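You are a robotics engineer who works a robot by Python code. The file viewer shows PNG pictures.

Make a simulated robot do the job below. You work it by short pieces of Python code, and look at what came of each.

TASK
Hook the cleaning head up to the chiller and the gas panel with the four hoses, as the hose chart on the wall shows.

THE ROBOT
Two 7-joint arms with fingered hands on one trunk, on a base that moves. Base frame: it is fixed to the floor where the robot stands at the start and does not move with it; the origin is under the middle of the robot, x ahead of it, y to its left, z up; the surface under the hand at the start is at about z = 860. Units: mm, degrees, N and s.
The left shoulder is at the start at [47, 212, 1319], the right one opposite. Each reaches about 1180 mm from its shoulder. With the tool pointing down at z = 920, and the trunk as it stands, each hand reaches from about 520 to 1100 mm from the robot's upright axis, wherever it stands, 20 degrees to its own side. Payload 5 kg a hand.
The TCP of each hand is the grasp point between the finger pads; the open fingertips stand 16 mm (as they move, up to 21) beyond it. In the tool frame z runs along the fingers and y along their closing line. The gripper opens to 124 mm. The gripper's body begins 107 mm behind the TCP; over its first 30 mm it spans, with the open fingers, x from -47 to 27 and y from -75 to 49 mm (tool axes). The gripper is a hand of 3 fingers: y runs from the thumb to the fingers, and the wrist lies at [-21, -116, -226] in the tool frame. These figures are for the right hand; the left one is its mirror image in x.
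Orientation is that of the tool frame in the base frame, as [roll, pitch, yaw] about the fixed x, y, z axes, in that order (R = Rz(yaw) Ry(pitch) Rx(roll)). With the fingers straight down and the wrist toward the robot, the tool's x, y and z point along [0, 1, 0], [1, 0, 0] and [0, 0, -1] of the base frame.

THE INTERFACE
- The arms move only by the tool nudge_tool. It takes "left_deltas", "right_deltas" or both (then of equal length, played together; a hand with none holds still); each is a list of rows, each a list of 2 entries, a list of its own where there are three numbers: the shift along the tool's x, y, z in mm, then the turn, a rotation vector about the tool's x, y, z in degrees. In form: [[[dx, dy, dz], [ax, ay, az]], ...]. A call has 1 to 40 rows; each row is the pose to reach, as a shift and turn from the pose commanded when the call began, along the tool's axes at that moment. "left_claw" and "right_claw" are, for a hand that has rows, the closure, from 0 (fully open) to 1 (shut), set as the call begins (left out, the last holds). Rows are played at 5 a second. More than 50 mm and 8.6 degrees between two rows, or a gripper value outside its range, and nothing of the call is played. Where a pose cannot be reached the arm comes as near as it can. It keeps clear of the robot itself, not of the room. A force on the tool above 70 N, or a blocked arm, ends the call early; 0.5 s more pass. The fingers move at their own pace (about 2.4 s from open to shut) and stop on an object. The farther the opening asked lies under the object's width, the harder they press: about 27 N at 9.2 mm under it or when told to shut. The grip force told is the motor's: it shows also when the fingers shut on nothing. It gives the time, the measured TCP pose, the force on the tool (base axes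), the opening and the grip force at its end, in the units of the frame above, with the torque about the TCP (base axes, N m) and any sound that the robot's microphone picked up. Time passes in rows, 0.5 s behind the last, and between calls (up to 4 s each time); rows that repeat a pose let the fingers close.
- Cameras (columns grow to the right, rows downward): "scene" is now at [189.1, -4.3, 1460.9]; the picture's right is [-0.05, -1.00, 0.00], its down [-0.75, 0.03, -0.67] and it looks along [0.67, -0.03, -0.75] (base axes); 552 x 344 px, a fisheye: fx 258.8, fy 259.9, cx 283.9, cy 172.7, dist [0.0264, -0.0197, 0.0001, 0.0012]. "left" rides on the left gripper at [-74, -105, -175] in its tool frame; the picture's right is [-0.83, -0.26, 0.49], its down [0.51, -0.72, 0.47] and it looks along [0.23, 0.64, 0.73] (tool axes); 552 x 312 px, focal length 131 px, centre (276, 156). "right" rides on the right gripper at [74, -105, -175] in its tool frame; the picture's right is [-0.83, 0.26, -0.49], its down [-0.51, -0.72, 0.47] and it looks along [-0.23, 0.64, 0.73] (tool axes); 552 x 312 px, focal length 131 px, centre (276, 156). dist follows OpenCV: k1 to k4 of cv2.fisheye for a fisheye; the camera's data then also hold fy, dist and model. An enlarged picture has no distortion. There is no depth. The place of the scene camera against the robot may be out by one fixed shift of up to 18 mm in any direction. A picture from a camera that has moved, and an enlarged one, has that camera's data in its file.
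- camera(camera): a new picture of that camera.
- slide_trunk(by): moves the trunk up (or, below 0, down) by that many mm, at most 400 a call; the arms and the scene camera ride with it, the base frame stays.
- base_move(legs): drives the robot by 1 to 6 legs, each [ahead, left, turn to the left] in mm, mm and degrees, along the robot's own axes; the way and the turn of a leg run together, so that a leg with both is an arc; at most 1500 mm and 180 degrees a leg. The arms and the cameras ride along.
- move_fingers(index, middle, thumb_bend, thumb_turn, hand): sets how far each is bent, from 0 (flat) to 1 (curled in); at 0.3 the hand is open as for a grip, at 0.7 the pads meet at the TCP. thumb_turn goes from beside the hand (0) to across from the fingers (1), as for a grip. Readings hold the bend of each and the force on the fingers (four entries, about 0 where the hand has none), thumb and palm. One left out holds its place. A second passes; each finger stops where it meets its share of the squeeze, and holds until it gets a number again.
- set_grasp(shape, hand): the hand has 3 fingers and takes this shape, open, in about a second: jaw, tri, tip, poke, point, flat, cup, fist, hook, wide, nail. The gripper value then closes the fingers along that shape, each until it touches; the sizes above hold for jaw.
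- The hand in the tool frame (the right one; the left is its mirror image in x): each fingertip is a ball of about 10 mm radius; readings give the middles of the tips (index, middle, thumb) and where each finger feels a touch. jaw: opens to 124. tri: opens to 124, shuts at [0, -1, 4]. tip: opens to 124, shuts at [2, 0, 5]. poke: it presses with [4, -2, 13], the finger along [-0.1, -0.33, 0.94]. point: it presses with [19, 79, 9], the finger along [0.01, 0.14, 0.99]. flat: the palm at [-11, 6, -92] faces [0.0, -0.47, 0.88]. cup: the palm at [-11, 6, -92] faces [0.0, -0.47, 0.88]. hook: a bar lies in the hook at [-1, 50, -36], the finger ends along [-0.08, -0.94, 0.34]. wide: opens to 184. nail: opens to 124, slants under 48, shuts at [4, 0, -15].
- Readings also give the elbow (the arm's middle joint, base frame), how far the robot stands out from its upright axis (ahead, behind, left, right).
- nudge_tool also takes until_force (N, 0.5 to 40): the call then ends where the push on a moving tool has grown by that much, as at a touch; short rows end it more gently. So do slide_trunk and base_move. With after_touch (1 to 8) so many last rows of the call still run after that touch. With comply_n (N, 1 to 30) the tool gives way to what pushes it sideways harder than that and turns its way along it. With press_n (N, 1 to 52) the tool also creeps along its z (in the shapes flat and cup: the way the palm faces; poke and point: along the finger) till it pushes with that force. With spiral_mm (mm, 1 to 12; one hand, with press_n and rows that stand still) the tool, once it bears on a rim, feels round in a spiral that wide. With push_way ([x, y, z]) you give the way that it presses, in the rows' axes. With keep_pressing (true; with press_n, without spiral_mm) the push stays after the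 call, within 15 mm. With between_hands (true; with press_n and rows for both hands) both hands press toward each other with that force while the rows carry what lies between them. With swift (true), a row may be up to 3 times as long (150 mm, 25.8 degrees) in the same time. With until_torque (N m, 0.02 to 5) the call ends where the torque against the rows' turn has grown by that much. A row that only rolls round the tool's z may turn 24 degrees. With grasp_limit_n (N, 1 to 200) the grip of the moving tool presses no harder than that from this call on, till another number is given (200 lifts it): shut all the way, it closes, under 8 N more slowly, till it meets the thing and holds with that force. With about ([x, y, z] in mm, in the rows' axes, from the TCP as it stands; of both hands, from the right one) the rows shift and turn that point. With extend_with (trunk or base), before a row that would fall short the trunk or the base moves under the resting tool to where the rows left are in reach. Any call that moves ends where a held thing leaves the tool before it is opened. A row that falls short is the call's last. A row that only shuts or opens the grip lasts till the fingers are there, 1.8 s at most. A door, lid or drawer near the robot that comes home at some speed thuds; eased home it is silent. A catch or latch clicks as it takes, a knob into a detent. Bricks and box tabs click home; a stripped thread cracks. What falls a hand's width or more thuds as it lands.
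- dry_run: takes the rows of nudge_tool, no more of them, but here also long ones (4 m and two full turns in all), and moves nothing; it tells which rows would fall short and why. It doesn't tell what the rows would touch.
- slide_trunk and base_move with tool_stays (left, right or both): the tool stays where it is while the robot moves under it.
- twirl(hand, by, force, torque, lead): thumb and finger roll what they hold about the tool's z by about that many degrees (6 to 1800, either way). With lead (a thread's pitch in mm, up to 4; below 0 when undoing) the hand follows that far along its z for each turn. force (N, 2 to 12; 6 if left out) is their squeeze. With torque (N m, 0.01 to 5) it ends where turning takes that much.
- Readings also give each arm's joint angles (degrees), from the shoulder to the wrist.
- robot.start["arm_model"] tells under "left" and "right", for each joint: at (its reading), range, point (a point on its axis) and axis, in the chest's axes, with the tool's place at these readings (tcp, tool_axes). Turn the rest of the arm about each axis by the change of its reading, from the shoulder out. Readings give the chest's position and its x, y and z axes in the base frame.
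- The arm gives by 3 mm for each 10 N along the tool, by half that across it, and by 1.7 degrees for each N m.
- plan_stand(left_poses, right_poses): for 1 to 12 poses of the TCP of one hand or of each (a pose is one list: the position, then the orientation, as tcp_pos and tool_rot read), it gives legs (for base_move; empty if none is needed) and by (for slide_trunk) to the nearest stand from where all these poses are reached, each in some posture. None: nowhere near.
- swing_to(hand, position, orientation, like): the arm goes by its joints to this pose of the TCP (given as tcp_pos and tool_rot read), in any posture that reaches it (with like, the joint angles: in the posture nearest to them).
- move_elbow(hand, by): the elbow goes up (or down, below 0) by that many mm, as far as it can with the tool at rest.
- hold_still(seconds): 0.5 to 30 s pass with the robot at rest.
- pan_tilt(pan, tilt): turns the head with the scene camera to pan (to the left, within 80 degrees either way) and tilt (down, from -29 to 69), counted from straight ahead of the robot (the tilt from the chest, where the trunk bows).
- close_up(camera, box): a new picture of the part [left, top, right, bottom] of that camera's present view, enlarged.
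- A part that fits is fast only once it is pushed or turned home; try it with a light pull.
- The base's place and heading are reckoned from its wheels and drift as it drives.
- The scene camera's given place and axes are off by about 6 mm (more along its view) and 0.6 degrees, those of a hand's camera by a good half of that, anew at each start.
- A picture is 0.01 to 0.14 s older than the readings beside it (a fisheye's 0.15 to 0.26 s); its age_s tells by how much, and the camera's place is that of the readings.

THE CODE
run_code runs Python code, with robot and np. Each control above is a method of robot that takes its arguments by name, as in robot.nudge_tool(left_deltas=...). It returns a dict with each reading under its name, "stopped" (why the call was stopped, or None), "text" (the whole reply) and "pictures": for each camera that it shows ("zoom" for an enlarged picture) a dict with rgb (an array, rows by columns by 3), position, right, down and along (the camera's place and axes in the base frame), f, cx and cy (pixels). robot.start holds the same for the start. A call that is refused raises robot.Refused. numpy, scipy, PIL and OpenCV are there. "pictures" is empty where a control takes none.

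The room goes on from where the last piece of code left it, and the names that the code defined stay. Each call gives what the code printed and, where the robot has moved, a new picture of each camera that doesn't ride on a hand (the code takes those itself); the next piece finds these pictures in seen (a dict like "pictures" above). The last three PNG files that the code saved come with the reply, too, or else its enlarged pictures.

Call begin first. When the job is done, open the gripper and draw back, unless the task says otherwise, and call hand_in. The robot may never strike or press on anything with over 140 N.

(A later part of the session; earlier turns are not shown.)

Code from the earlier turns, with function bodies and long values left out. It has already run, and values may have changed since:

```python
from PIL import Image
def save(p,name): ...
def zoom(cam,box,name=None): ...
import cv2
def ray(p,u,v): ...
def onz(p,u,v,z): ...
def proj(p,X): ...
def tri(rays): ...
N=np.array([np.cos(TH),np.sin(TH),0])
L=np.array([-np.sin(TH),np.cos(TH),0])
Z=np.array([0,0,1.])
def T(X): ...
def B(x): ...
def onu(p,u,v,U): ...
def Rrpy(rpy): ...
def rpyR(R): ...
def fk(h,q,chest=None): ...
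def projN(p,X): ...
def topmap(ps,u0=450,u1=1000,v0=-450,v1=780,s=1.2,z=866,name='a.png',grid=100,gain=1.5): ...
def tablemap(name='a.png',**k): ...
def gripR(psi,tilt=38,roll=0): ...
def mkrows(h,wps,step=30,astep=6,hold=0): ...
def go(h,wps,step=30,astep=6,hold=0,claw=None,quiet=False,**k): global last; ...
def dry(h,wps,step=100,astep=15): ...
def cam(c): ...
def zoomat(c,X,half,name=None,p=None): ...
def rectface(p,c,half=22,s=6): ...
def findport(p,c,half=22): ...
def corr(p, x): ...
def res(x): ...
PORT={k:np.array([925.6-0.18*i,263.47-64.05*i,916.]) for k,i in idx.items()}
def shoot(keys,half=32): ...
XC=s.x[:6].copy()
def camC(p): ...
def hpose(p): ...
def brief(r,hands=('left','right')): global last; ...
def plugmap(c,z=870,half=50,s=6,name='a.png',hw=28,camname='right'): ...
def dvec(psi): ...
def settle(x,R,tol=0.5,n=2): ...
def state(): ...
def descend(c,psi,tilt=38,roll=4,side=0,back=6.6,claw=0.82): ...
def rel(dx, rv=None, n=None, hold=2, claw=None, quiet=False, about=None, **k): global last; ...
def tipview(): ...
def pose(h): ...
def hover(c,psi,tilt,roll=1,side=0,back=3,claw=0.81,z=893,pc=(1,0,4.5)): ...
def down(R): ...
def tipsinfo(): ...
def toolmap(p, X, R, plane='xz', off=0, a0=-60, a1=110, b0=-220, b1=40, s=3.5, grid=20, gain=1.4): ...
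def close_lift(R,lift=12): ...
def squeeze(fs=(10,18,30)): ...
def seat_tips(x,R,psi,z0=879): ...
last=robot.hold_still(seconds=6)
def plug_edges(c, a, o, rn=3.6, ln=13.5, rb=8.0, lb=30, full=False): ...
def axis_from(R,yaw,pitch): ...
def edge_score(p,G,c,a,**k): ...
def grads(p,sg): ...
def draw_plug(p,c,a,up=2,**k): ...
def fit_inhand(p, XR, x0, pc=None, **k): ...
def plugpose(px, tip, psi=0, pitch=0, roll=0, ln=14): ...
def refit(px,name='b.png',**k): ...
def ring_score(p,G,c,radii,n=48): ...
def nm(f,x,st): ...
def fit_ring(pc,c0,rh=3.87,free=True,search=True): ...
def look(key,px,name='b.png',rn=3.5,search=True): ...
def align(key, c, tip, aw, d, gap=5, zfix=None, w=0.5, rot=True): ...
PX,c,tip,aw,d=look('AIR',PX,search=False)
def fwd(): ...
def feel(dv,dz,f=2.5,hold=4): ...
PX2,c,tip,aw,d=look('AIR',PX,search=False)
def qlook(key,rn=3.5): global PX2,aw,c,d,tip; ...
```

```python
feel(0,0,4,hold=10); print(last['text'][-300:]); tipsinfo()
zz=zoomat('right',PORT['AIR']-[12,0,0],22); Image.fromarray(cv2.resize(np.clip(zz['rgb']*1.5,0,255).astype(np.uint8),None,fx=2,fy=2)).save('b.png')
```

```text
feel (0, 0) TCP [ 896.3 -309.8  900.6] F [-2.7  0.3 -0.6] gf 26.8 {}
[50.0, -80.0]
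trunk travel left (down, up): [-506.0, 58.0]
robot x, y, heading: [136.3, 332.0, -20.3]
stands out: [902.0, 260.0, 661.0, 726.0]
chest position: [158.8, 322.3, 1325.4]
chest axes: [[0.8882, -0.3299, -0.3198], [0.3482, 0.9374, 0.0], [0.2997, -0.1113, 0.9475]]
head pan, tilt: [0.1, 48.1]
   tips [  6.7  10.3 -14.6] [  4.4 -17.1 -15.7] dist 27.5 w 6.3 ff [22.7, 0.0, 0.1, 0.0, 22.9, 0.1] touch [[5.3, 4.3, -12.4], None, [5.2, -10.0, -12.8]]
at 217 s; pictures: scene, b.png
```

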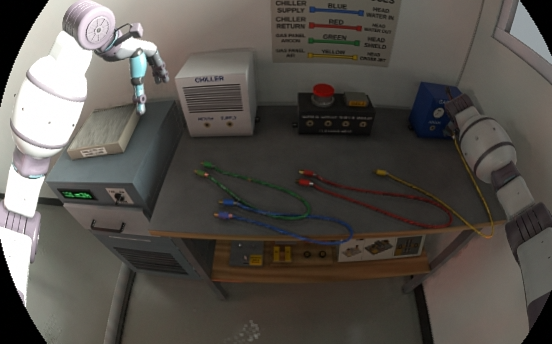

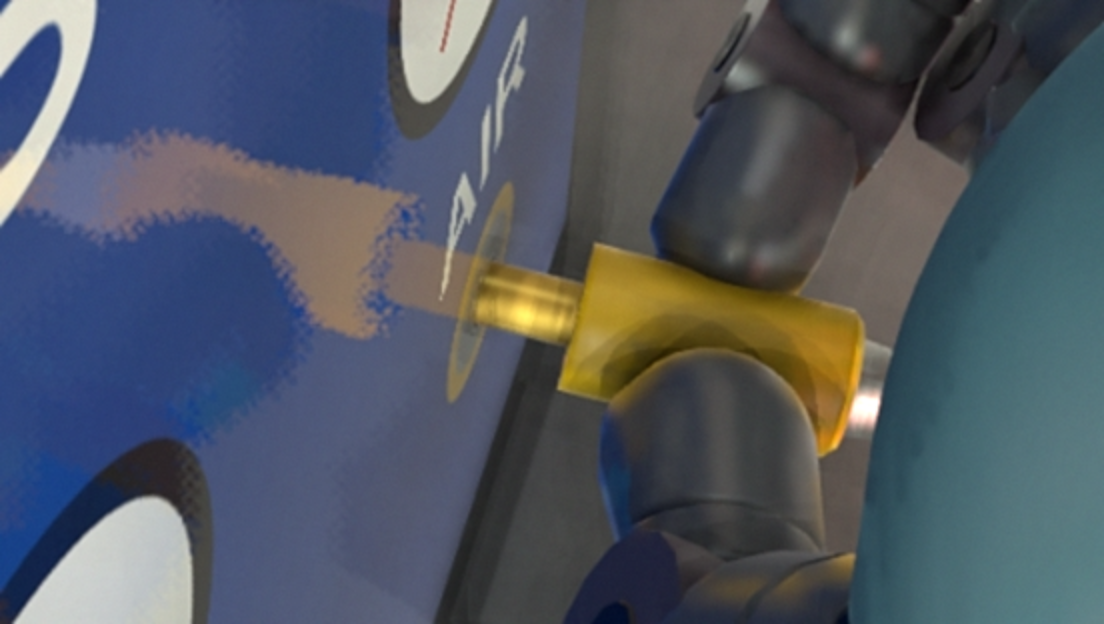

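```python
feel(0,0,7,hold=8); tipsinfo(); e=qlook('AIR'); brief(last,('right',))
```

```text
feel (0, 0) TCP [ 897.  -309.3  901. ] F [-5.5  0.4 -0.7] gf 26.6 {}
   tips [  6.7  10.3 -14.6] [  3.4 -17.3 -17.3] dist 27.9 w 6.3 ff [23.5, 0.0, 0.1, 0.0, 23.1, 0.0] touch [[4.7, 5.0, -12.0], None, [4.9, -9.9, -12.8]]
in hand [17.7 -1.7 -3.5 -0.9 26.9] 3.83 | port [ 921.8 -307.1  912.1] tip [ 925.5 -307.9  910.7] port-tip [-3.8  0.8  1.4] psi,pitch [-1.2 -1.7] view [ 0.12 -0.49 -0.86]
t 219.3 stopped None base [ 15. 359.] out [903.0, 260.0, 661.0, 726.0]
  right T [ 897.  -309.8  901.6] F(T) [-5.5  0.4 -0.7] tq [-0.05, -0.04, 0.02] w 6.3 gf 26.6 elbow [ 346. -167. 1100.] q [ 67  44 -37  60  15 -74 107]
  extra {'right_touch': [[4.7, 5.0, -12.0], None, [4.9, -9.9, -12.8]]}
at 219 s; pictures: scene, b.png
```

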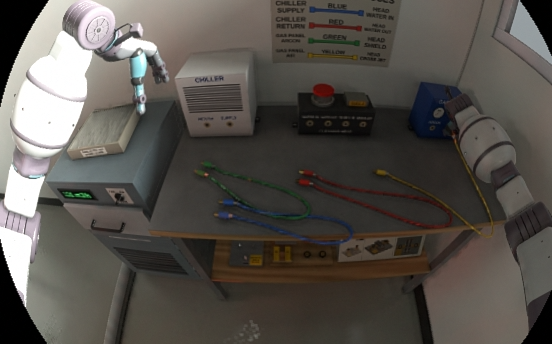

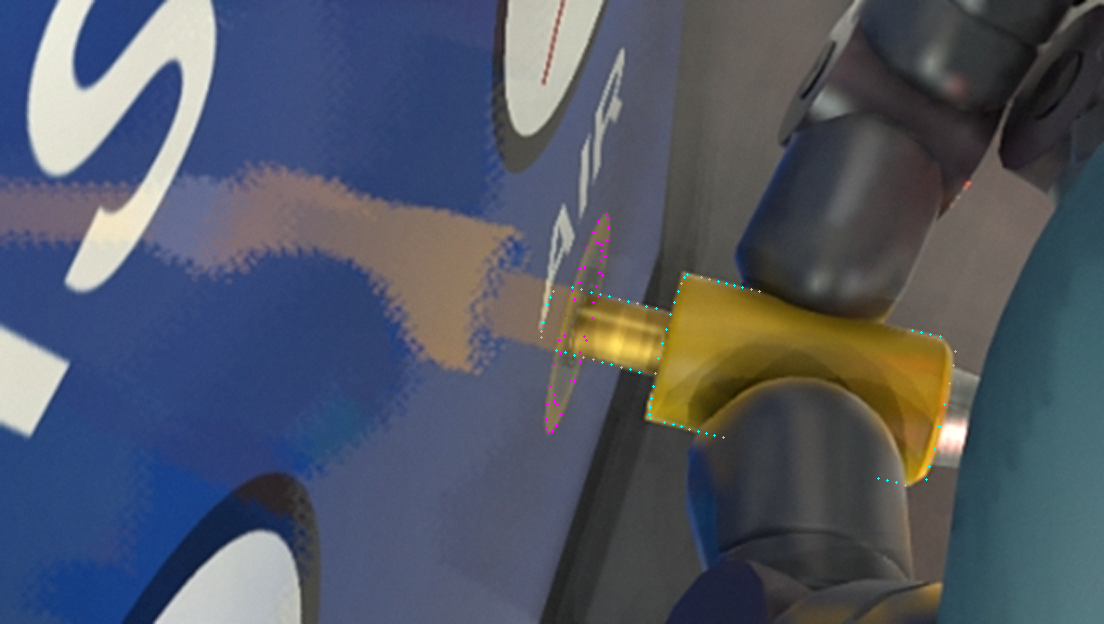

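```python
feel(0,0,11,hold=8); tipsinfo(); e=qlook('AIR'); brief(last,('right',))
```

```text
feel (0, 0) TCP [ 900.7 -309.7  900.5] F [-8.4  1.3 -0.1] gf 27.0 {}
   tips [  6.7  10.3 -14.6] [  3.4 -17.3 -17.3] dist 27.9 w 6.4 ff [23.0, 0.0, 0.0, 0.0, 25.6, 0.1] touch [[5.9, 4.6, -13.4], None, [5.1, -9.5, -12.9]]
in hand [18.5 -3.  -5.2 -4.9 21.6] 3.97 | port [ 923.2 -307.8  911. ] tip [ 929.9 -305.8  914.4] port-tip [-6.7 -2.  -3.5] psi,pitch [2.6 3.6] view [ 0.1  -0.49 -0.86]
t 221.7 stopped None base [ 15. 359.] out [906.0, 260.0, 661.0, 726.0]
  right T [ 900.  -310.5  900.1] F(T) [-8.4  1.3 -0.1] tq [-0.02, -0.11, 0.04] w 6.4 gf 27.0 elbow [ 348. -167. 1099.] q [ 68  43 -37  59  14 -73 106]
  extra {'right_touch': [[5.9, 4.6, -13.4], None, [5.1, -9.5, -12.9]]}
at 222 s; pictures: scene, b.png
```

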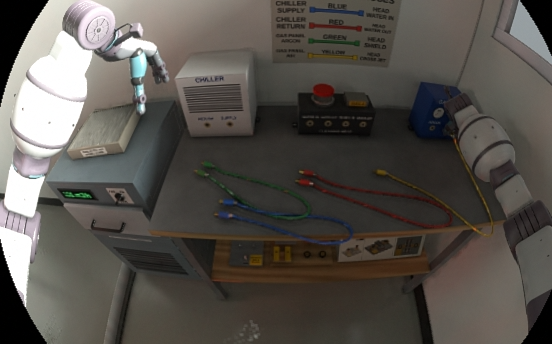

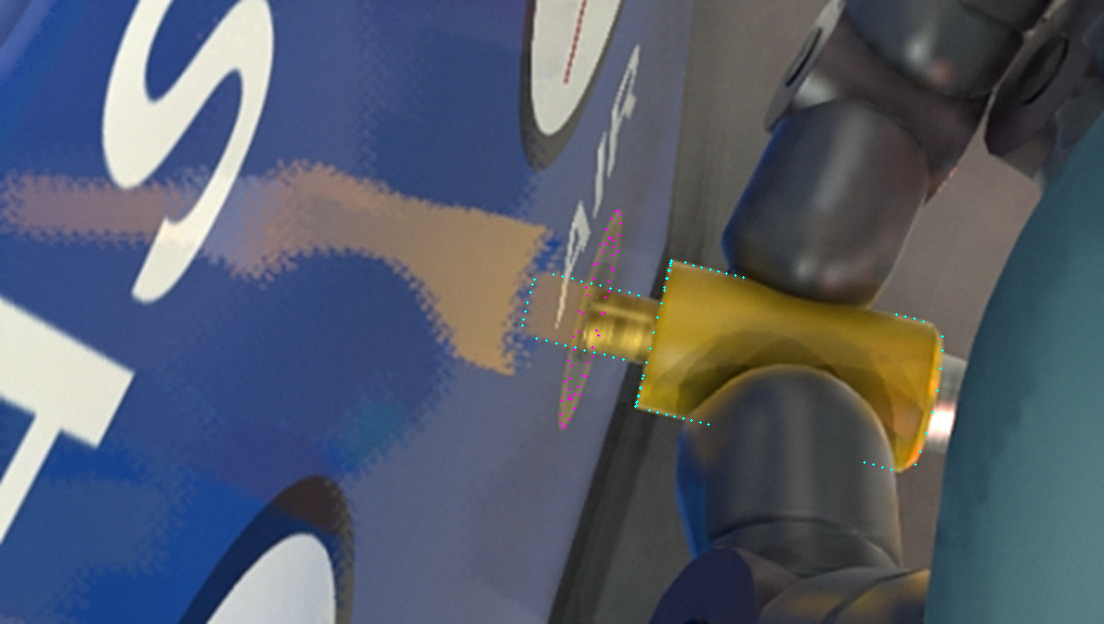

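```python
feel(0,0,13,hold=10); tipsinfo(); brief(last,('right',)); print([l for l in last['text'].split('\n') if 'sound' in l or 'click' in l or 'heard' in l])
def peek(key,name='b.png'):
    zz=zoomat('right',PORT[key]-[12,0,0],22); Image.fromarray(cv2.resize(np.clip(zz['rgb']*1.5,0,255).astype(np.uint8),None,fx=2,fy=2,interpolation=cv2.INTER_CUBIC)).save(name)
peek('AIR')
```

```text
feel (0, 0) TCP [ 901.  -309.6  900.6] F [-12.3   2.9   0.5] gf 27.0 {}
   tips [  6.7  10.3 -14.6] [  3.4 -17.3 -17.3] dist 27.9 w 6.4 ff [23.5, 0.0, 0.0, 0.0, 26.1, 0.0] touch [[5.0, 4.8, -12.2], None, [4.9, -10.2, -12.8]]
t 224.3 stopped None base [ 15. 359.] out [907.0, 260.0, 661.0, 726.0]
  right T [ 900.3 -310.4  900.1] F(T) [-12.3   2.9   0.5] tq [-0.08, -0.08, 0.04] w 6.4 gf 27.0 elbow [ 345. -168. 1103.] q [ 68  43 -37  59  14 -73 106]
  extra {'right_touch': [[5.0, 4.8, -12.2], None, [4.9, -10.2, -12.8]]}
[]
at 224 s; pictures: scene, b.png
```

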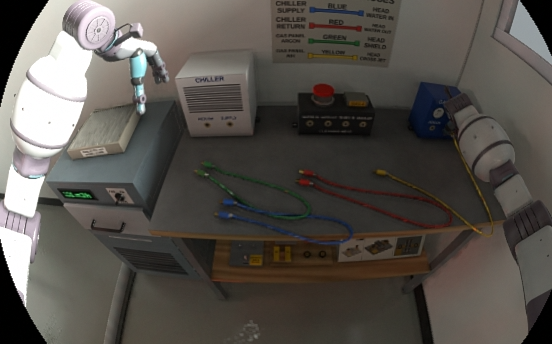

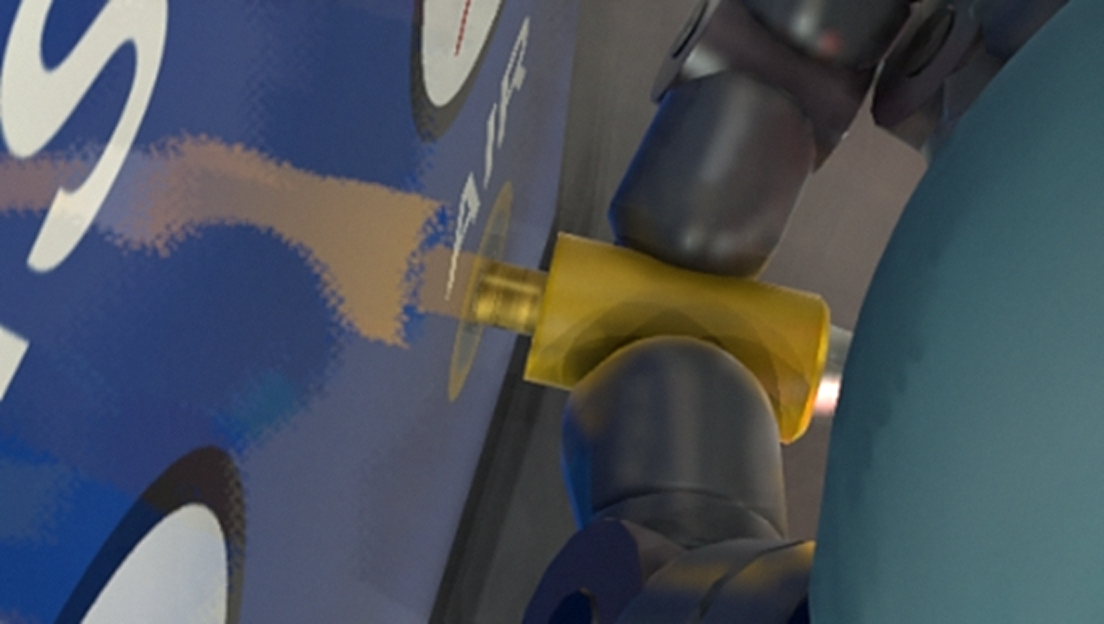

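```python
feel(1.3,0.7,13,hold=8); tipsinfo(); brief(last,('right',)); e=qlook('AIR')
```

```text
feel (1.3, 0.7) TCP [ 901.3 -308.8  901.9] F [-12.6   1.1  -0.4] gf 26.7 {}
   tips [  6.7  10.3 -14.6] [  4.2 -16.9 -16.9] dist 27.4 w 6.9 ff [24.0, 0.1, 0.0, 0.0, 25.2, 0.1] touch [[6.2, 5.0, -11.4], None, [5.3, -10.3, -12.3]]
t 226.5 stopped None base [ 15. 359.] out [908.0, 260.0, 661.0, 726.0]
  right T [ 901.1 -309.   901.9] F(T) [-12.6   1.1  -0.4] tq [-0.06, -0.14, 0.04] w 6.9 gf 26.7 elbow [ 349. -164. 1102.] q [ 68  43 -37  59  14 -73 106]
  extra {'right_touch': [[6.2, 5.0, -11.4], None, [5.3, -10.3, -12.3]]}
in hand [17.9 -2.2 -4.3 -2.7 24.2] 3.68 | port [ 922.4 -307.4  912.3] tip [ 930.  -306.6  913.5] port-tip [-7.6 -0.8 -1.2] psi,pitch [0.6 0.9] view [ 0.1  -0.5  -0.86]
at 227 s; pictures: scene, b.png
```

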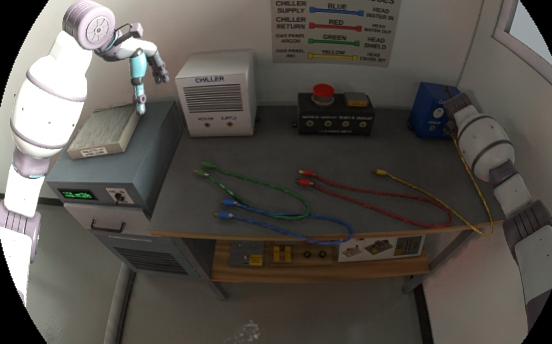

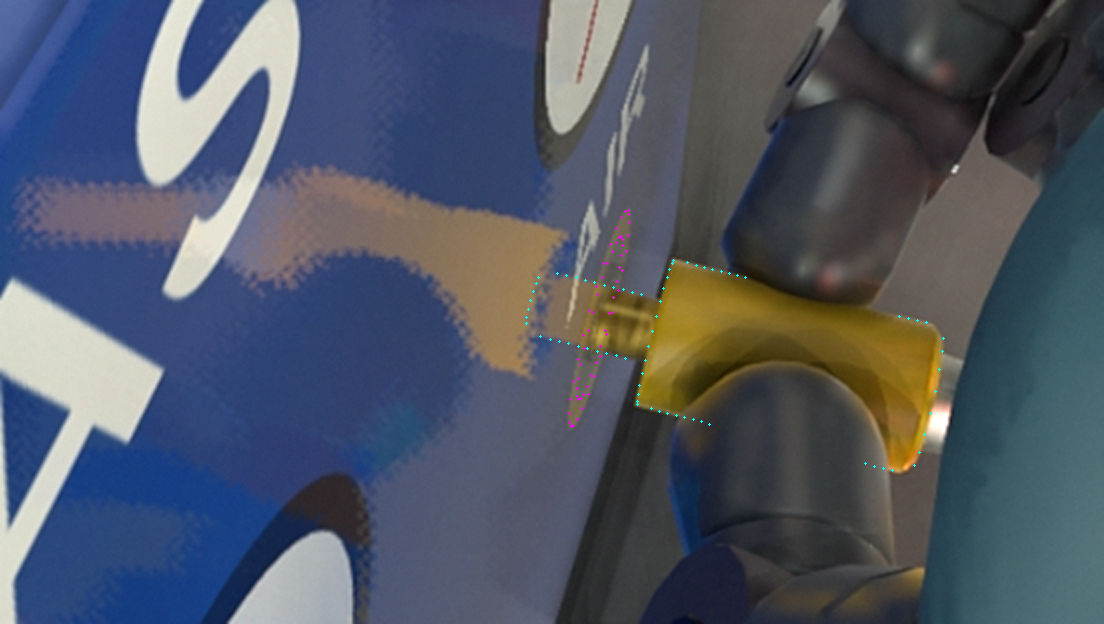

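```python
feel(0.5,0,17,hold=8); tipsinfo(); brief(last,('right',)); e=qlook('AIR')
```

```text
feel (0.5, 0) TCP [ 901.9 -308.8  902.3] F [-15.9   0.7  -0. ] gf 26.7 {}
   tips [  6.7  10.3 -14.6] [  4.2 -16.9 -16.9] dist 27.4 w 7.0 ff [24.5, 0.1, 0.0, 0.0, 25.0, 0.0] touch [[6.1, 4.5, -12.0], None, [5.1, -10.5, -12.5]]
t 228.7 stopped None base [ 15. 359.] out [909.0, 260.0, 661.0, 725.0]
  right T [ 901.6 -309.4  902.7] F(T) [-15.9   0.7  -0. ] tq [-0.06, -0.17, 0.01] w 7.0 gf 26.7 elbow [ 351. -164. 1100.] q [ 68  43 -37  58  14 -73 106]
  extra {'right_touch': [[6.1, 4.5, -12.0], None, [5.1, -10.5, -12.5]]}
in hand [14.8  1.3  0.6  3.7 34.2] 3.27 | port [ 921.9 -307.7  911.5] tip [ 929.6 -311.3  905.5] port-tip [-7.6  3.6  6. ] psi,pitch [-5.1 -9.1] view [ 0.1  -0.5  -0.86]
at 229 s; pictures: scene, b.png
```

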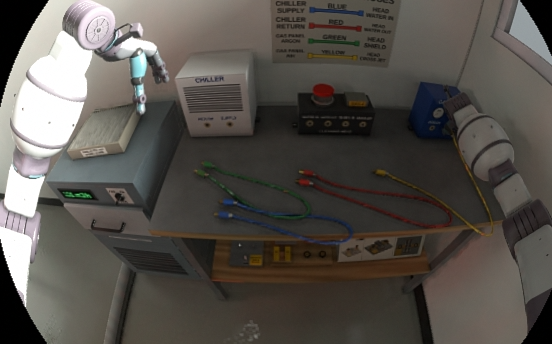

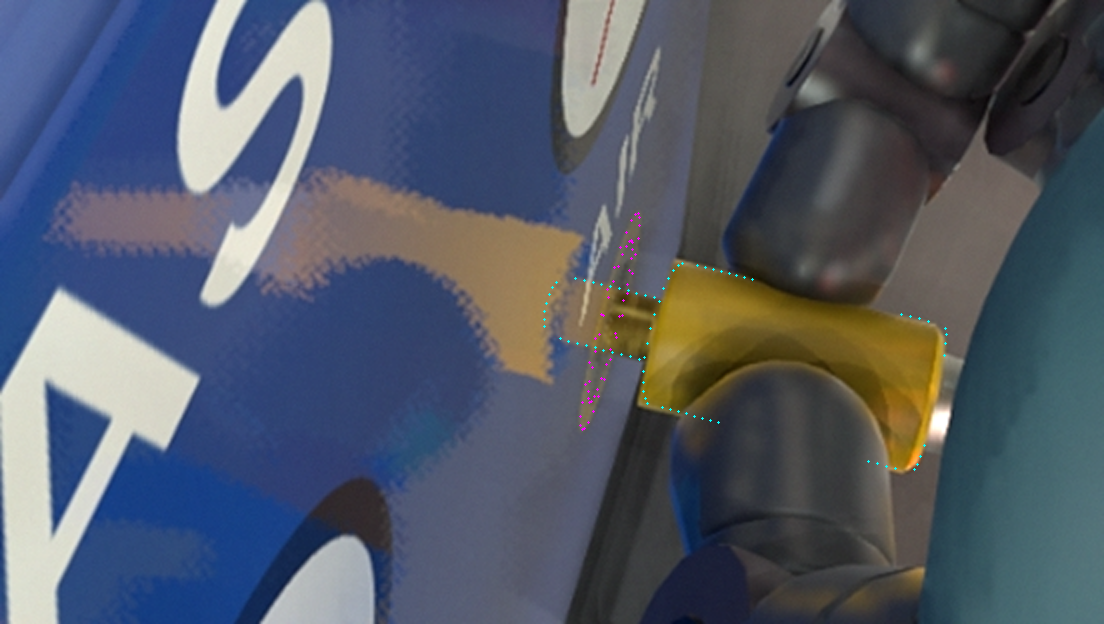

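```python
feel(0.2,0,22,hold=8); tipsinfo(); brief(last,('right',)); peek('AIR')
```

```text
feel (0.2, 0) TCP [ 906.7 -307.9  903.4] F [-17.5   0.    1.2] gf 26.6 {}
   tips [  5.8  12.  -14.5] [ -0.7 -16.4 -17.4] dist 29.3 w 7.0 ff [27.3, 0.0, 0.0, 0.1, 26.9, 0.0] touch [[5.5, 4.8, -10.6], None, [0.4, -9.5, -14.5]]
t 230.9 stopped None base [ 15. 359.] out [913.0, 260.0, 661.0, 725.0]
  right T [ 907.  -308.3  903.3] F(T) [-17.5   0.    1.2] tq [-0.09, -0.23, -0.06] w 7.0 gf 26.6 elbow [ 356. -161. 1102.] q [ 69  42 -37  57  14 -73 106]
  extra {'right_touch': [[5.5, 4.8, -10.6], None, [0.4, -9.5, -14.5]]}
at 231 s; pictures: scene, b.png
```

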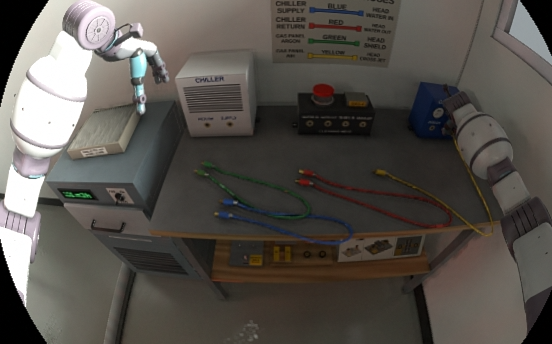

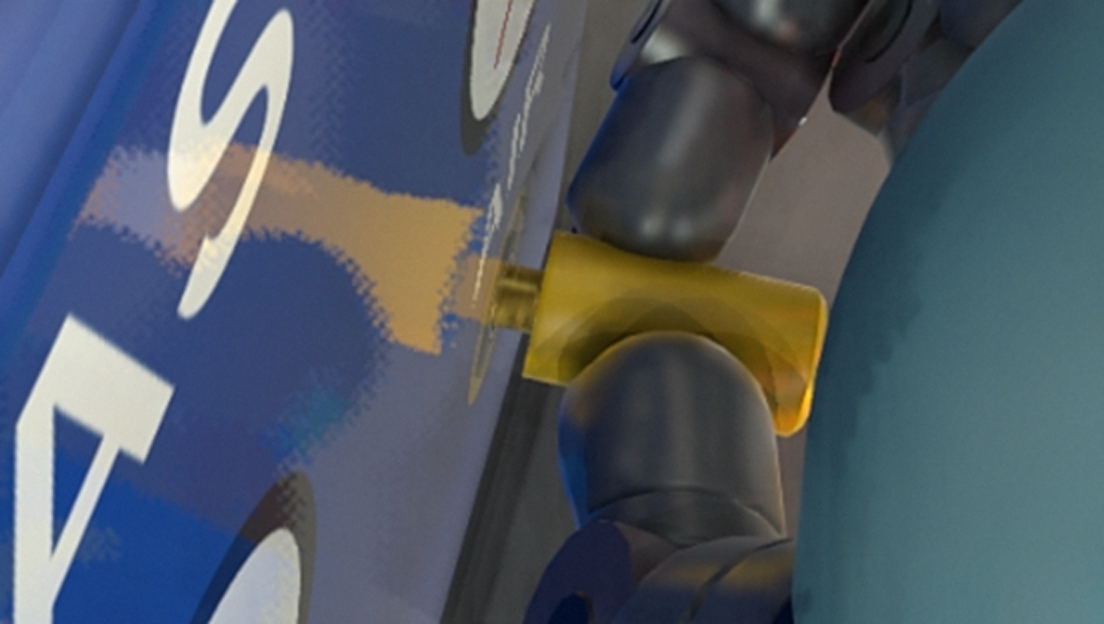

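```python
print(last['text'])
r=rel([-3,0,0],hold=3); tipsinfo()
r=rel([-2,0,0],hold=3); tipsinfo()
peek('AIR')
```

```text
clock: 230.9
left_tcp_pos: [904.9, 388.1, 1181.5]
left_tool_rot: [179.9, 0.0, 69.7]
left_contact_force: [-0.1, -1.4, 0.1]
left_mean force: [-0.07, 0.02, 0.0]
left_wrist_torque: [-0.01, 0.01, -0.02]
left_width: 123.6
left_gripper_force: 0.1
left_shape: jaw
left_bend: [0.3, 0.3, 0.3, 0.97]
left_finger forces: [0.0, 0.0, 0.1, 0.0, 0.1, 0.0]
left_fingertips: [[-8.7, 70.7, 4.5], [16.2, 71.7, 4.7], [0.3, -72.4, 2.2]]
left_joint angles: [68.7, 49.1, -24.4, 113.4, 50.7, -99.4, 33.8]
left_elbow: [626.9, 752.0, 1138.4]
right_tcp_pos: [747.9, -598.6, 903.3]
right_tool_rot: [-179.7, -25.3, -22.1]
right_contact_force: [-18.5, 7.1, 0.7]
right_mean force: [-16.47, 6.01, 1.18]
right_wrist_torque: [-0.09, -0.23, -0.06]
right_width: 7.0
right_gripper_force: 26.6
right_shape: nail
right_bend: [0.74, 1.0, 0.5, 1.0]
right_finger forces: [27.3, 0.0, 0.0, 0.1, 26.9, 0.0]
right_fingertips: [[5.8, 12.0, -14.5], [-13.1, -3.4, -71.4], [-0.7, -16.4, -17.4]]
right_touch: [[5.5, 4.8, -10.6], -, [0.4, -9.5, -14.5]]
right_joint angles: [68.6, 41.9, -36.8, 56.8, 13.9, -73.0, 106.1]
right_elbow: [279.5, -272.7, 1101.7]
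right joints allow a turn about the tool's z of: [40.0, -80.0]
trunk travel left (down, up): [-506.0, 58.0]
robot x, y, heading: [136.2, 332.0, -20.3]
stands out: [913.0, 260.0, 661.0, 725.0]
chest position: [156.6, 323.7, 1324.7]
chest axes: [[0.8887, -0.3303, -0.3181], [0.3483, 0.9374, -0.0001], [0.2982, -0.1107, 0.9481]]
head pan, tilt: [0.1, 48.1]
t 231.8 stopped None base [ 15. 359.] out [913.0, 260.0, 661.0, 725.0]
  right T [ 907.  -308.2  903.4] F(T) [-15.3  -0.8   1.9] tq [-0.03, -0.21, -0.1] w 6.9 gf 27.4 elbow [ 353. -163. 1102.] q [ 68  42 -37  57  14 -73 106]
  extra {'right_touch': [[4.7, 4.0, -11.3], None, [-0.2, -8.9, -13.9]]}
   tips [  5.8  12.  -14.5] [ -0.7 -16.4 -17.4] dist 29.3 w 6.9 ff [27.6, 0.0, 0.0, 0.1, 26.1, 0.0] touch [[4.7, 4.0, -11.3], None, [-0.2, -8.9, -13.9]]
t 232.7 stopped None base [ 15. 359.] out [913.0, 260.0, 661.0, 725.0]
  right T [ 906.7 -308.1  903.3] F(T) [-9.6 -2.3  1.9] tq [-0.03, -0.16, -0.08] w 6.8 gf 26.9 elbow [ 353. -162. 1102.] q [ 68  42 -37  57  14 -73 106]
  extra {'right_touch': [[6.6, 4.8, -11.1], None, [1.5, -10.0, -13.7]]}
   tips [  5.8  12.  -14.5] [  0.  -16.3 -17.4] dist 29.0 w 6.8 ff [28.0, 0.1, 0.1, 0.1, 25.5, 0.0] touch [[6.6, 4.8, -11.1], None, [1.5, -10.0, -13.7]]
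at 233 s; pictures: scene, b.png
```

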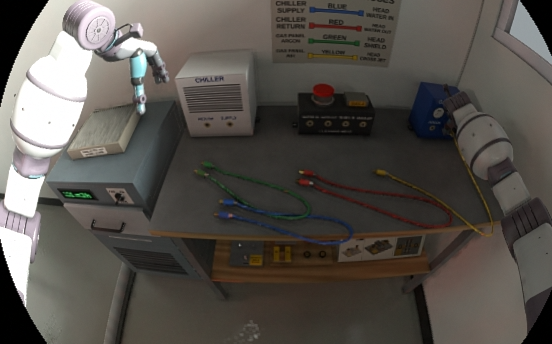

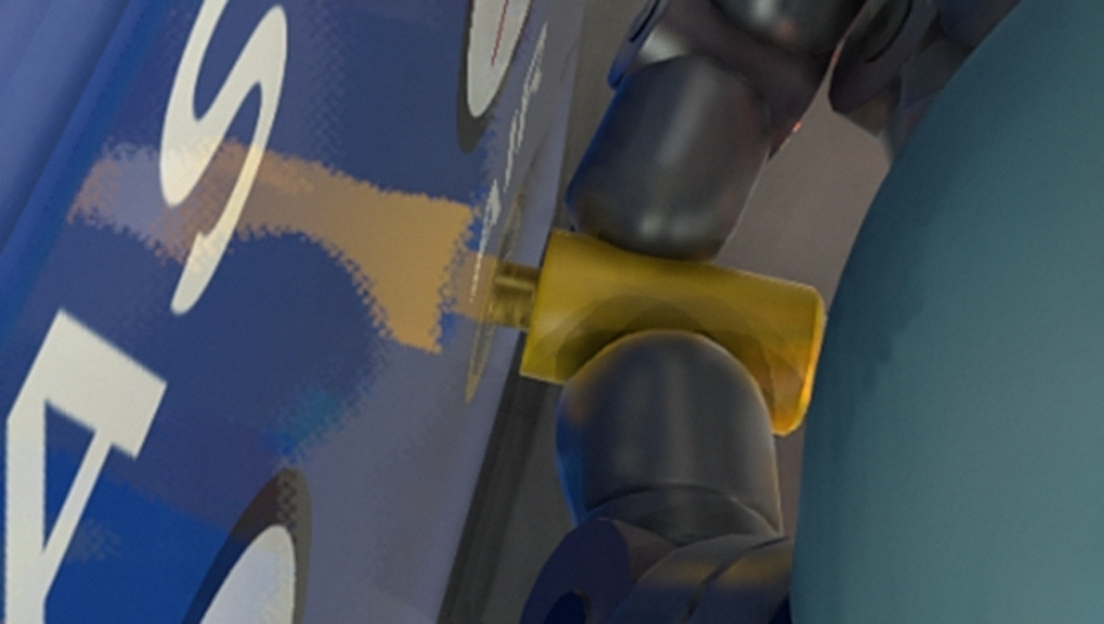

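```python
def Fm(): return T(last.get('right_mean force',last['right_contact_force']))
def gap(key):
    # visible nipple length from the hand camera: distance from the port's plane to the barrel's front along the port's axis
    pass
for i in range(4):
    F=Fm()
    if abs(F[0])<1 and i>0: break
    r=rel([np.clip(F[0]*0.28,-2,2),np.clip(F[1]*0.2,-1,1),np.clip(F[2]*0.2,-1,1)],hold=4)
peek('AIR'); tipsinfo()
```

```text
t 233.8 stopped None base [ 15. 359.] out [912.0, 260.0, 661.0, 725.0]
  right T [ 906.8 -309.   901.8] F(T) [-4.9 -1.9  2.5] tq [0.01, -0.06, -0.1] w 6.7 gf 27.4 elbow [ 352. -162. 1102.] q [ 68  42 -37  58  14 -73 106]
  extra {'right_touch': [[5.7, 5.2, -11.4], None, [1.3, -8.4, -14.0]]}
t 234.9 stopped None base [ 15. 359.] out [912.0, 260.0, 661.0, 725.0]
  right T [ 906.3 -308.8  901.8] F(T) [-0.8 -2.1  2.2] tq [0.0, -0.02, -0.09] w 6.4 gf 26.8 elbow [ 352. -162. 1102.] q [ 68  42 -37  58  14 -74 106]
  extra {'right_touch': [[6.7, 5.8, -11.1], None, [1.1, -9.2, -14.2]]}
   tips [  5.8  12.  -14.5] [  0.  -16.3 -17.4] dist 29.0 w 6.4 ff [27.9, 0.0, 0.0, 0.0, 24.1, 0.1] touch [[6.7, 5.8, -11.1], None, [1.1, -9.2, -14.2]]
at 235 s; pictures: scene, b.png
```

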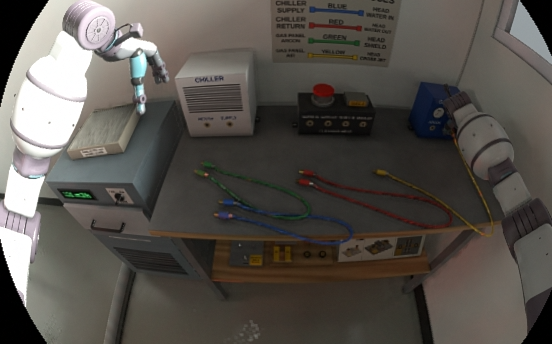

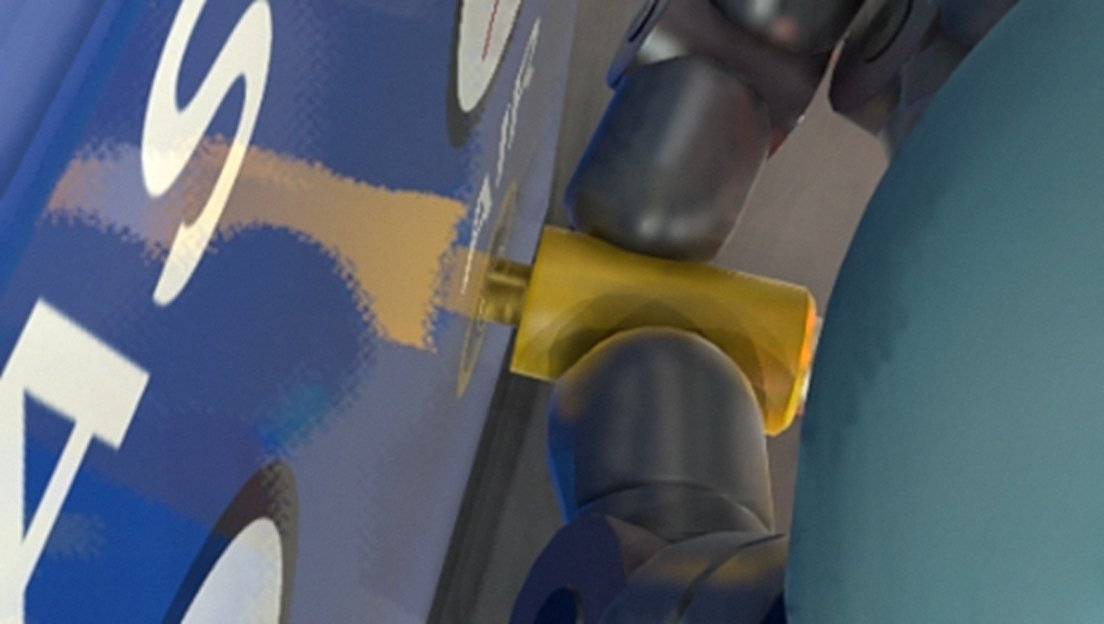

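```python
r=rel([0,0,0],hold=7,claw=0.76); peek('AIR','a.png')
r=rel([-12,0,12],hold=0,quiet=True); r=rel([-45,0,20],hold=2)
peek('AIR','b.png'); zoomat('scene',PORT['AIR'],18,'c.png');
```

```text
t 237.8 stopped None base [ 15. 359.] out [912.0, 260.0, 661.0, 736.0]
  right T [ 905.2 -307.2  901.5] F(T) [-0.1 -0.5  0.7] tq [-0.01, 0.01, -0.01] w 32.0 gf 0.0 elbow [ 355. -163. 1102.] q [ 68  42 -37  58  14 -73 106]
t 239.9 stopped None base [ 15. 359.] out [855.0, 260.0, 661.0, 735.0]
  right T [ 848.6 -304.8  933.1] F(T) [-0.4  0.3  0.2] tq [0.02, 0.01, -0.03] w 32.0 gf 0.0 elbow [ 298. -206. 1099.] q [ 61  50 -33  73  17 -80 108]
at 240 s; pictures: scene, a.png, b.png, c.png
```

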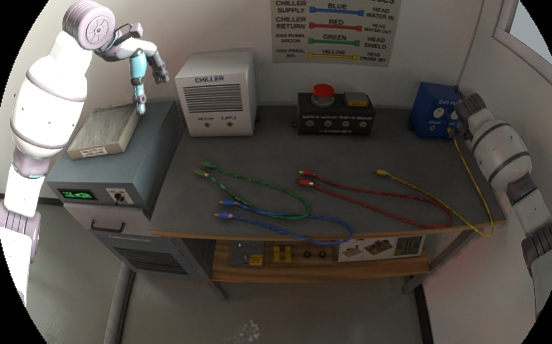

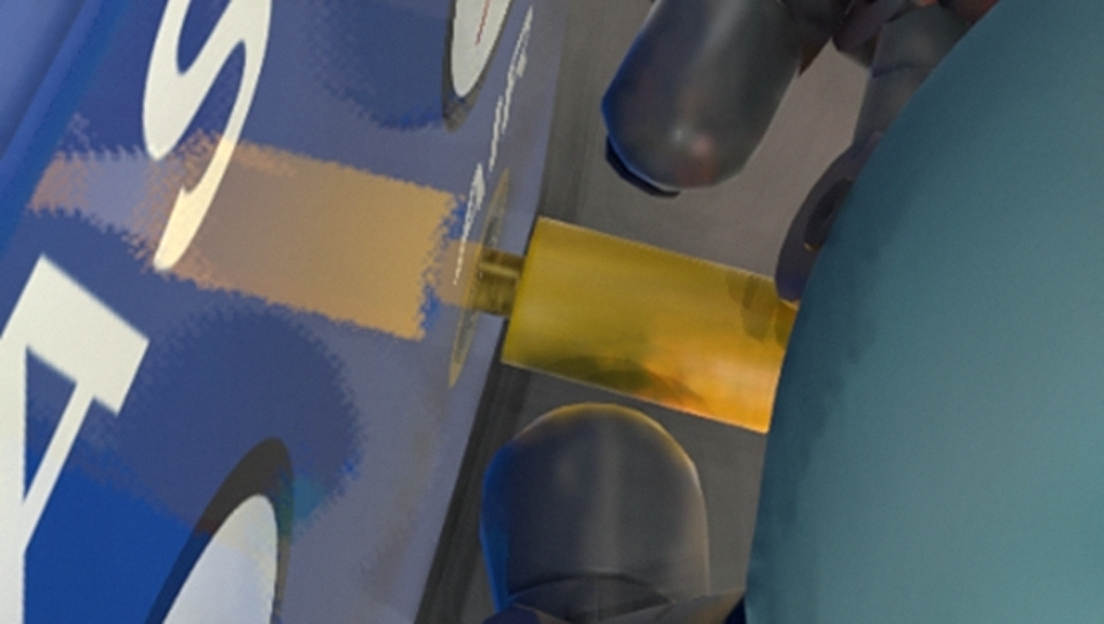

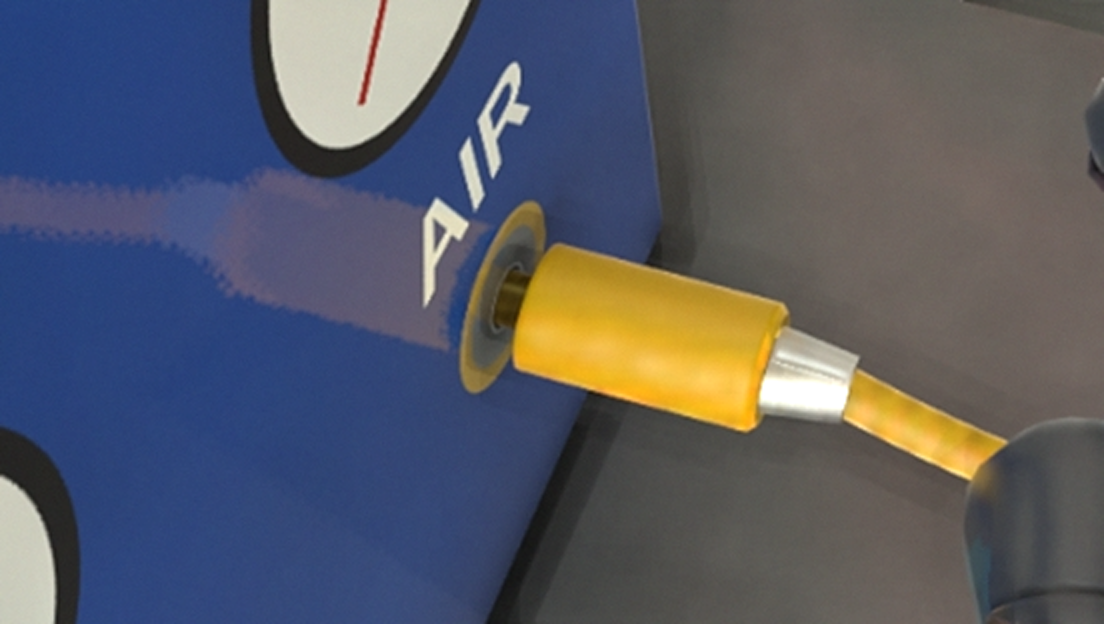

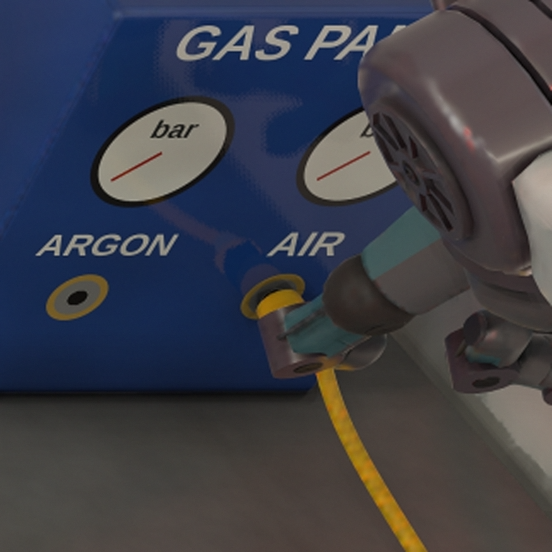

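```python
def fit_seated(key,rn=3.5,name='b.png',g0=4):
    p=cam('right'); zz=corr(zoomat('right',PORT[key]-[16,0,0],22,None,p),XC)
    c,dd=fit_ring(zz,PORT[key],rn+0.37,search=False)
    best=None
    for g in (0,2.5,5,8):
        x=np.array([g,0,0.])
        for sg in(3,1.3):
            G=grads(zz,sg)
            def f(x):
                a=B(axis_from(np.eye(3),x[1],x[2])); return -edge_score(zz,G,B(c)-a*x[0],a,rn=rn,ln=max(x[0],0)+2.6,full=True)+0.002*(x[1]**2+x[2]**2)
            x=nm(f,x,[1,2,2])
        if best is None or f(x)<best[0]: best=(f(x),x)
    x=best[1]; a=B(axis_from(np.eye(3),x[1],x[2]))
    im=draw_plug(zz,B(c)-a*x[0],a,rn=rn,ln=max(x[0],0)+2.6,full=True)
    th=np.linspace(0,2*np.pi,30); u,v=projN(zz,B(c)+12*(np.cos(th)[:,None]*L+np.sin(th)[:,None]*Z))
    for a_,b_ in zip(u,v): cv2.circle(im,(int((a_+.5)*2),int((b_+.5)*2)),1,(255,0,255),-1)
    if name: Image.fromarray(im).save(name)
    print(key,'port',c.round(1),'gap,yaw,pitch',x.round(1),round(-best[0],2)); return c,x
fit_seated('AIR',name='a.png')
rel([-10,0,15],hold=0,quiet=True)
last=robot.set_grasp(shape='tip',hand='right')
Rp=gripR(-3,58)
def pinchpose(x,R,pc=(1.3,-0.5,4)): return np.array(x,float)-T(R@np.array(pc)),R
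go('right',[pinchpose([850,-306,945],Rp)],hold=7,claw=0.77)
fit_seated('AIR')
```

```text
AIR port [ 920.9 -306.2  915.3] gap,yaw,pitch [4.4 0.8 2.8] 4.88
t 244.4 stopped None base [ 15. 359.] out [860.0, 260.0, 661.0, 714.0]
  right T [ 844.2 -307.6  945.2] F(T) [ 0.2 -0.1  0.2] tq [0.02, 0.0, 0.01] w 25.6 gf 0.1 elbow [ 206. -231. 1062.] q [ 44  53 -26  85  -2 -59 141]
AIR port [ 920.1 -304.6  916.8] gap,yaw,pitch [ 5.2 -1.4 -1.2] 5.13
at 244 s; pictures: scene, a.png, b.png
```

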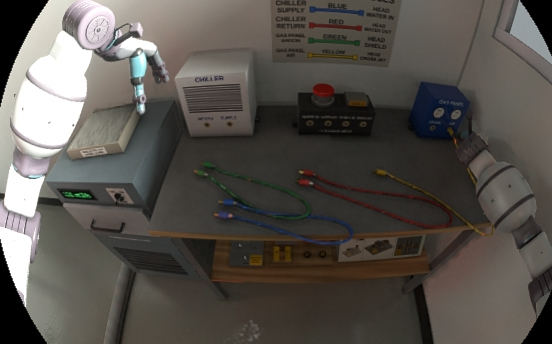

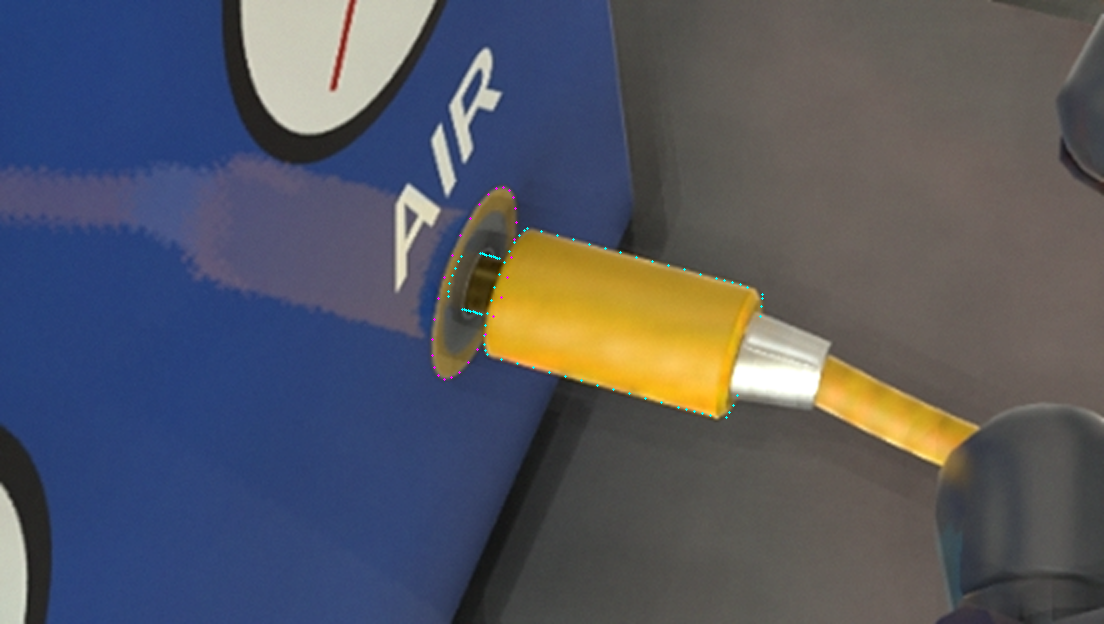

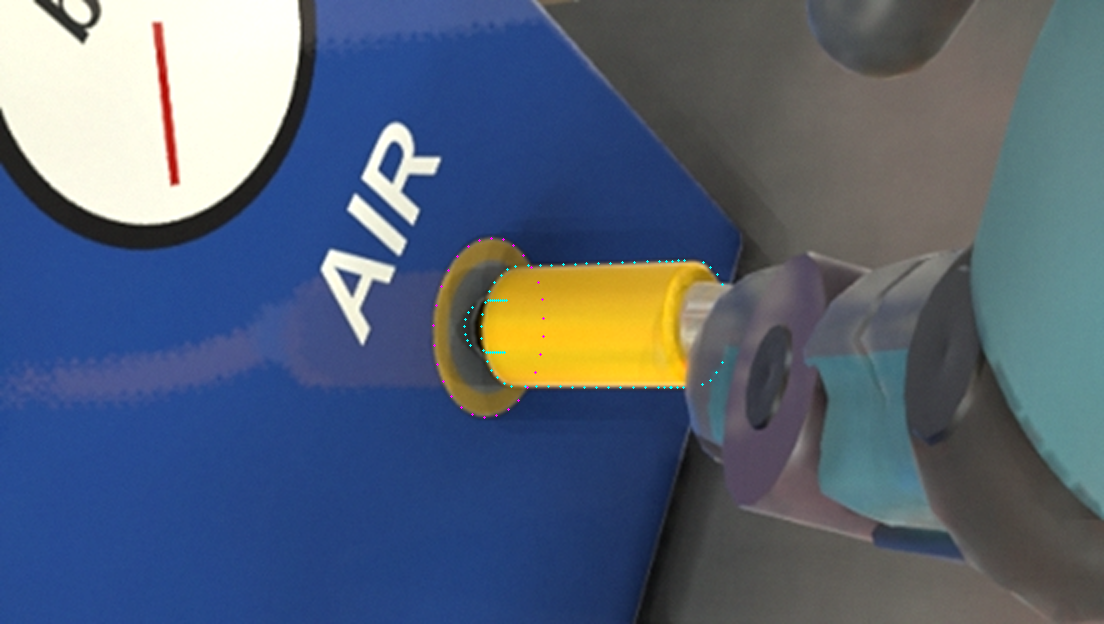

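```python
PORT['AIR']=np.array([920.8,-305.5,915.4])
xp,_=pinchpose([877.5,-305.7,914.3],Rp)
go('right',[(xp+[-3,0,14],Rp),(xp,Rp)],step=8,hold=2); settle(xp,Rp,tol=1.2,n=1)
peek('AIR','a.png')
r=rel([0,0,0],hold=8,claw=1.0,grasp_limit_n=6); tipsinfo(); state()
peek('AIR','b.png'); zoomat('scene',PORT['AIR']-[30,0,0],18,'c.png');
```

```text
t 246.1 stopped None base [ 15. 359.] out [889.0, 260.0, 661.0, 712.0]
  right T [ 873.6 -307.6  916.1] F(T) [-0.3  0.3 -0.1] tq [0.01, 0.03, 0.03] w 25.7 gf 0.0 elbow [ 235. -204. 1044.] q [ 46  49 -27  77  -6 -55 142]
at [ 874.2 -306.4  917. ] err [ 0.8 -0.4  1.7]
t 249.6 stopped None base [ 15. 359.] out [888.0, 260.0, 661.0, 707.0]
  right T [ 874.2 -306.8  916.8] F(T) [-1.4 -0.5  0.7] tq [-0.02, -0.01, -0.02] w 0.2 gf 6.0 elbow [ 235. -204. 1044.] q [ 46  49 -27  77  -7 -55 142]
  extra {'right_touch': [[2.9, 3.8, 8.0], None, [-0.8, -5.7, 6.2]]}
   tips [ 2.6 10.2  5.4] [  0.2 -13.8   4.2] dist 24.1 w 0.2 ff [6.4, 0.1, 0.1, 0.1, 5.1, 0.1] touch [[2.9, 3.8, 8.0], None, [-0.8, -5.7, 6.2]]
TCP [ 873.8 -306.7  917. ] tips [array([ 879.2, -317.2,  916.4]), array([ 807.1, -299.4,  943.8]), array([ 878.2, -293.1,  914.9])] ff [6.4, 0.1, 0.1, 0.1, 5.1, 0.1] touch [[2.9, 3.8, 8.0], None, [-0.8, -5.7, 6.2]]
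at 250 s; pictures: scene, a.png, b.png, c.png
```

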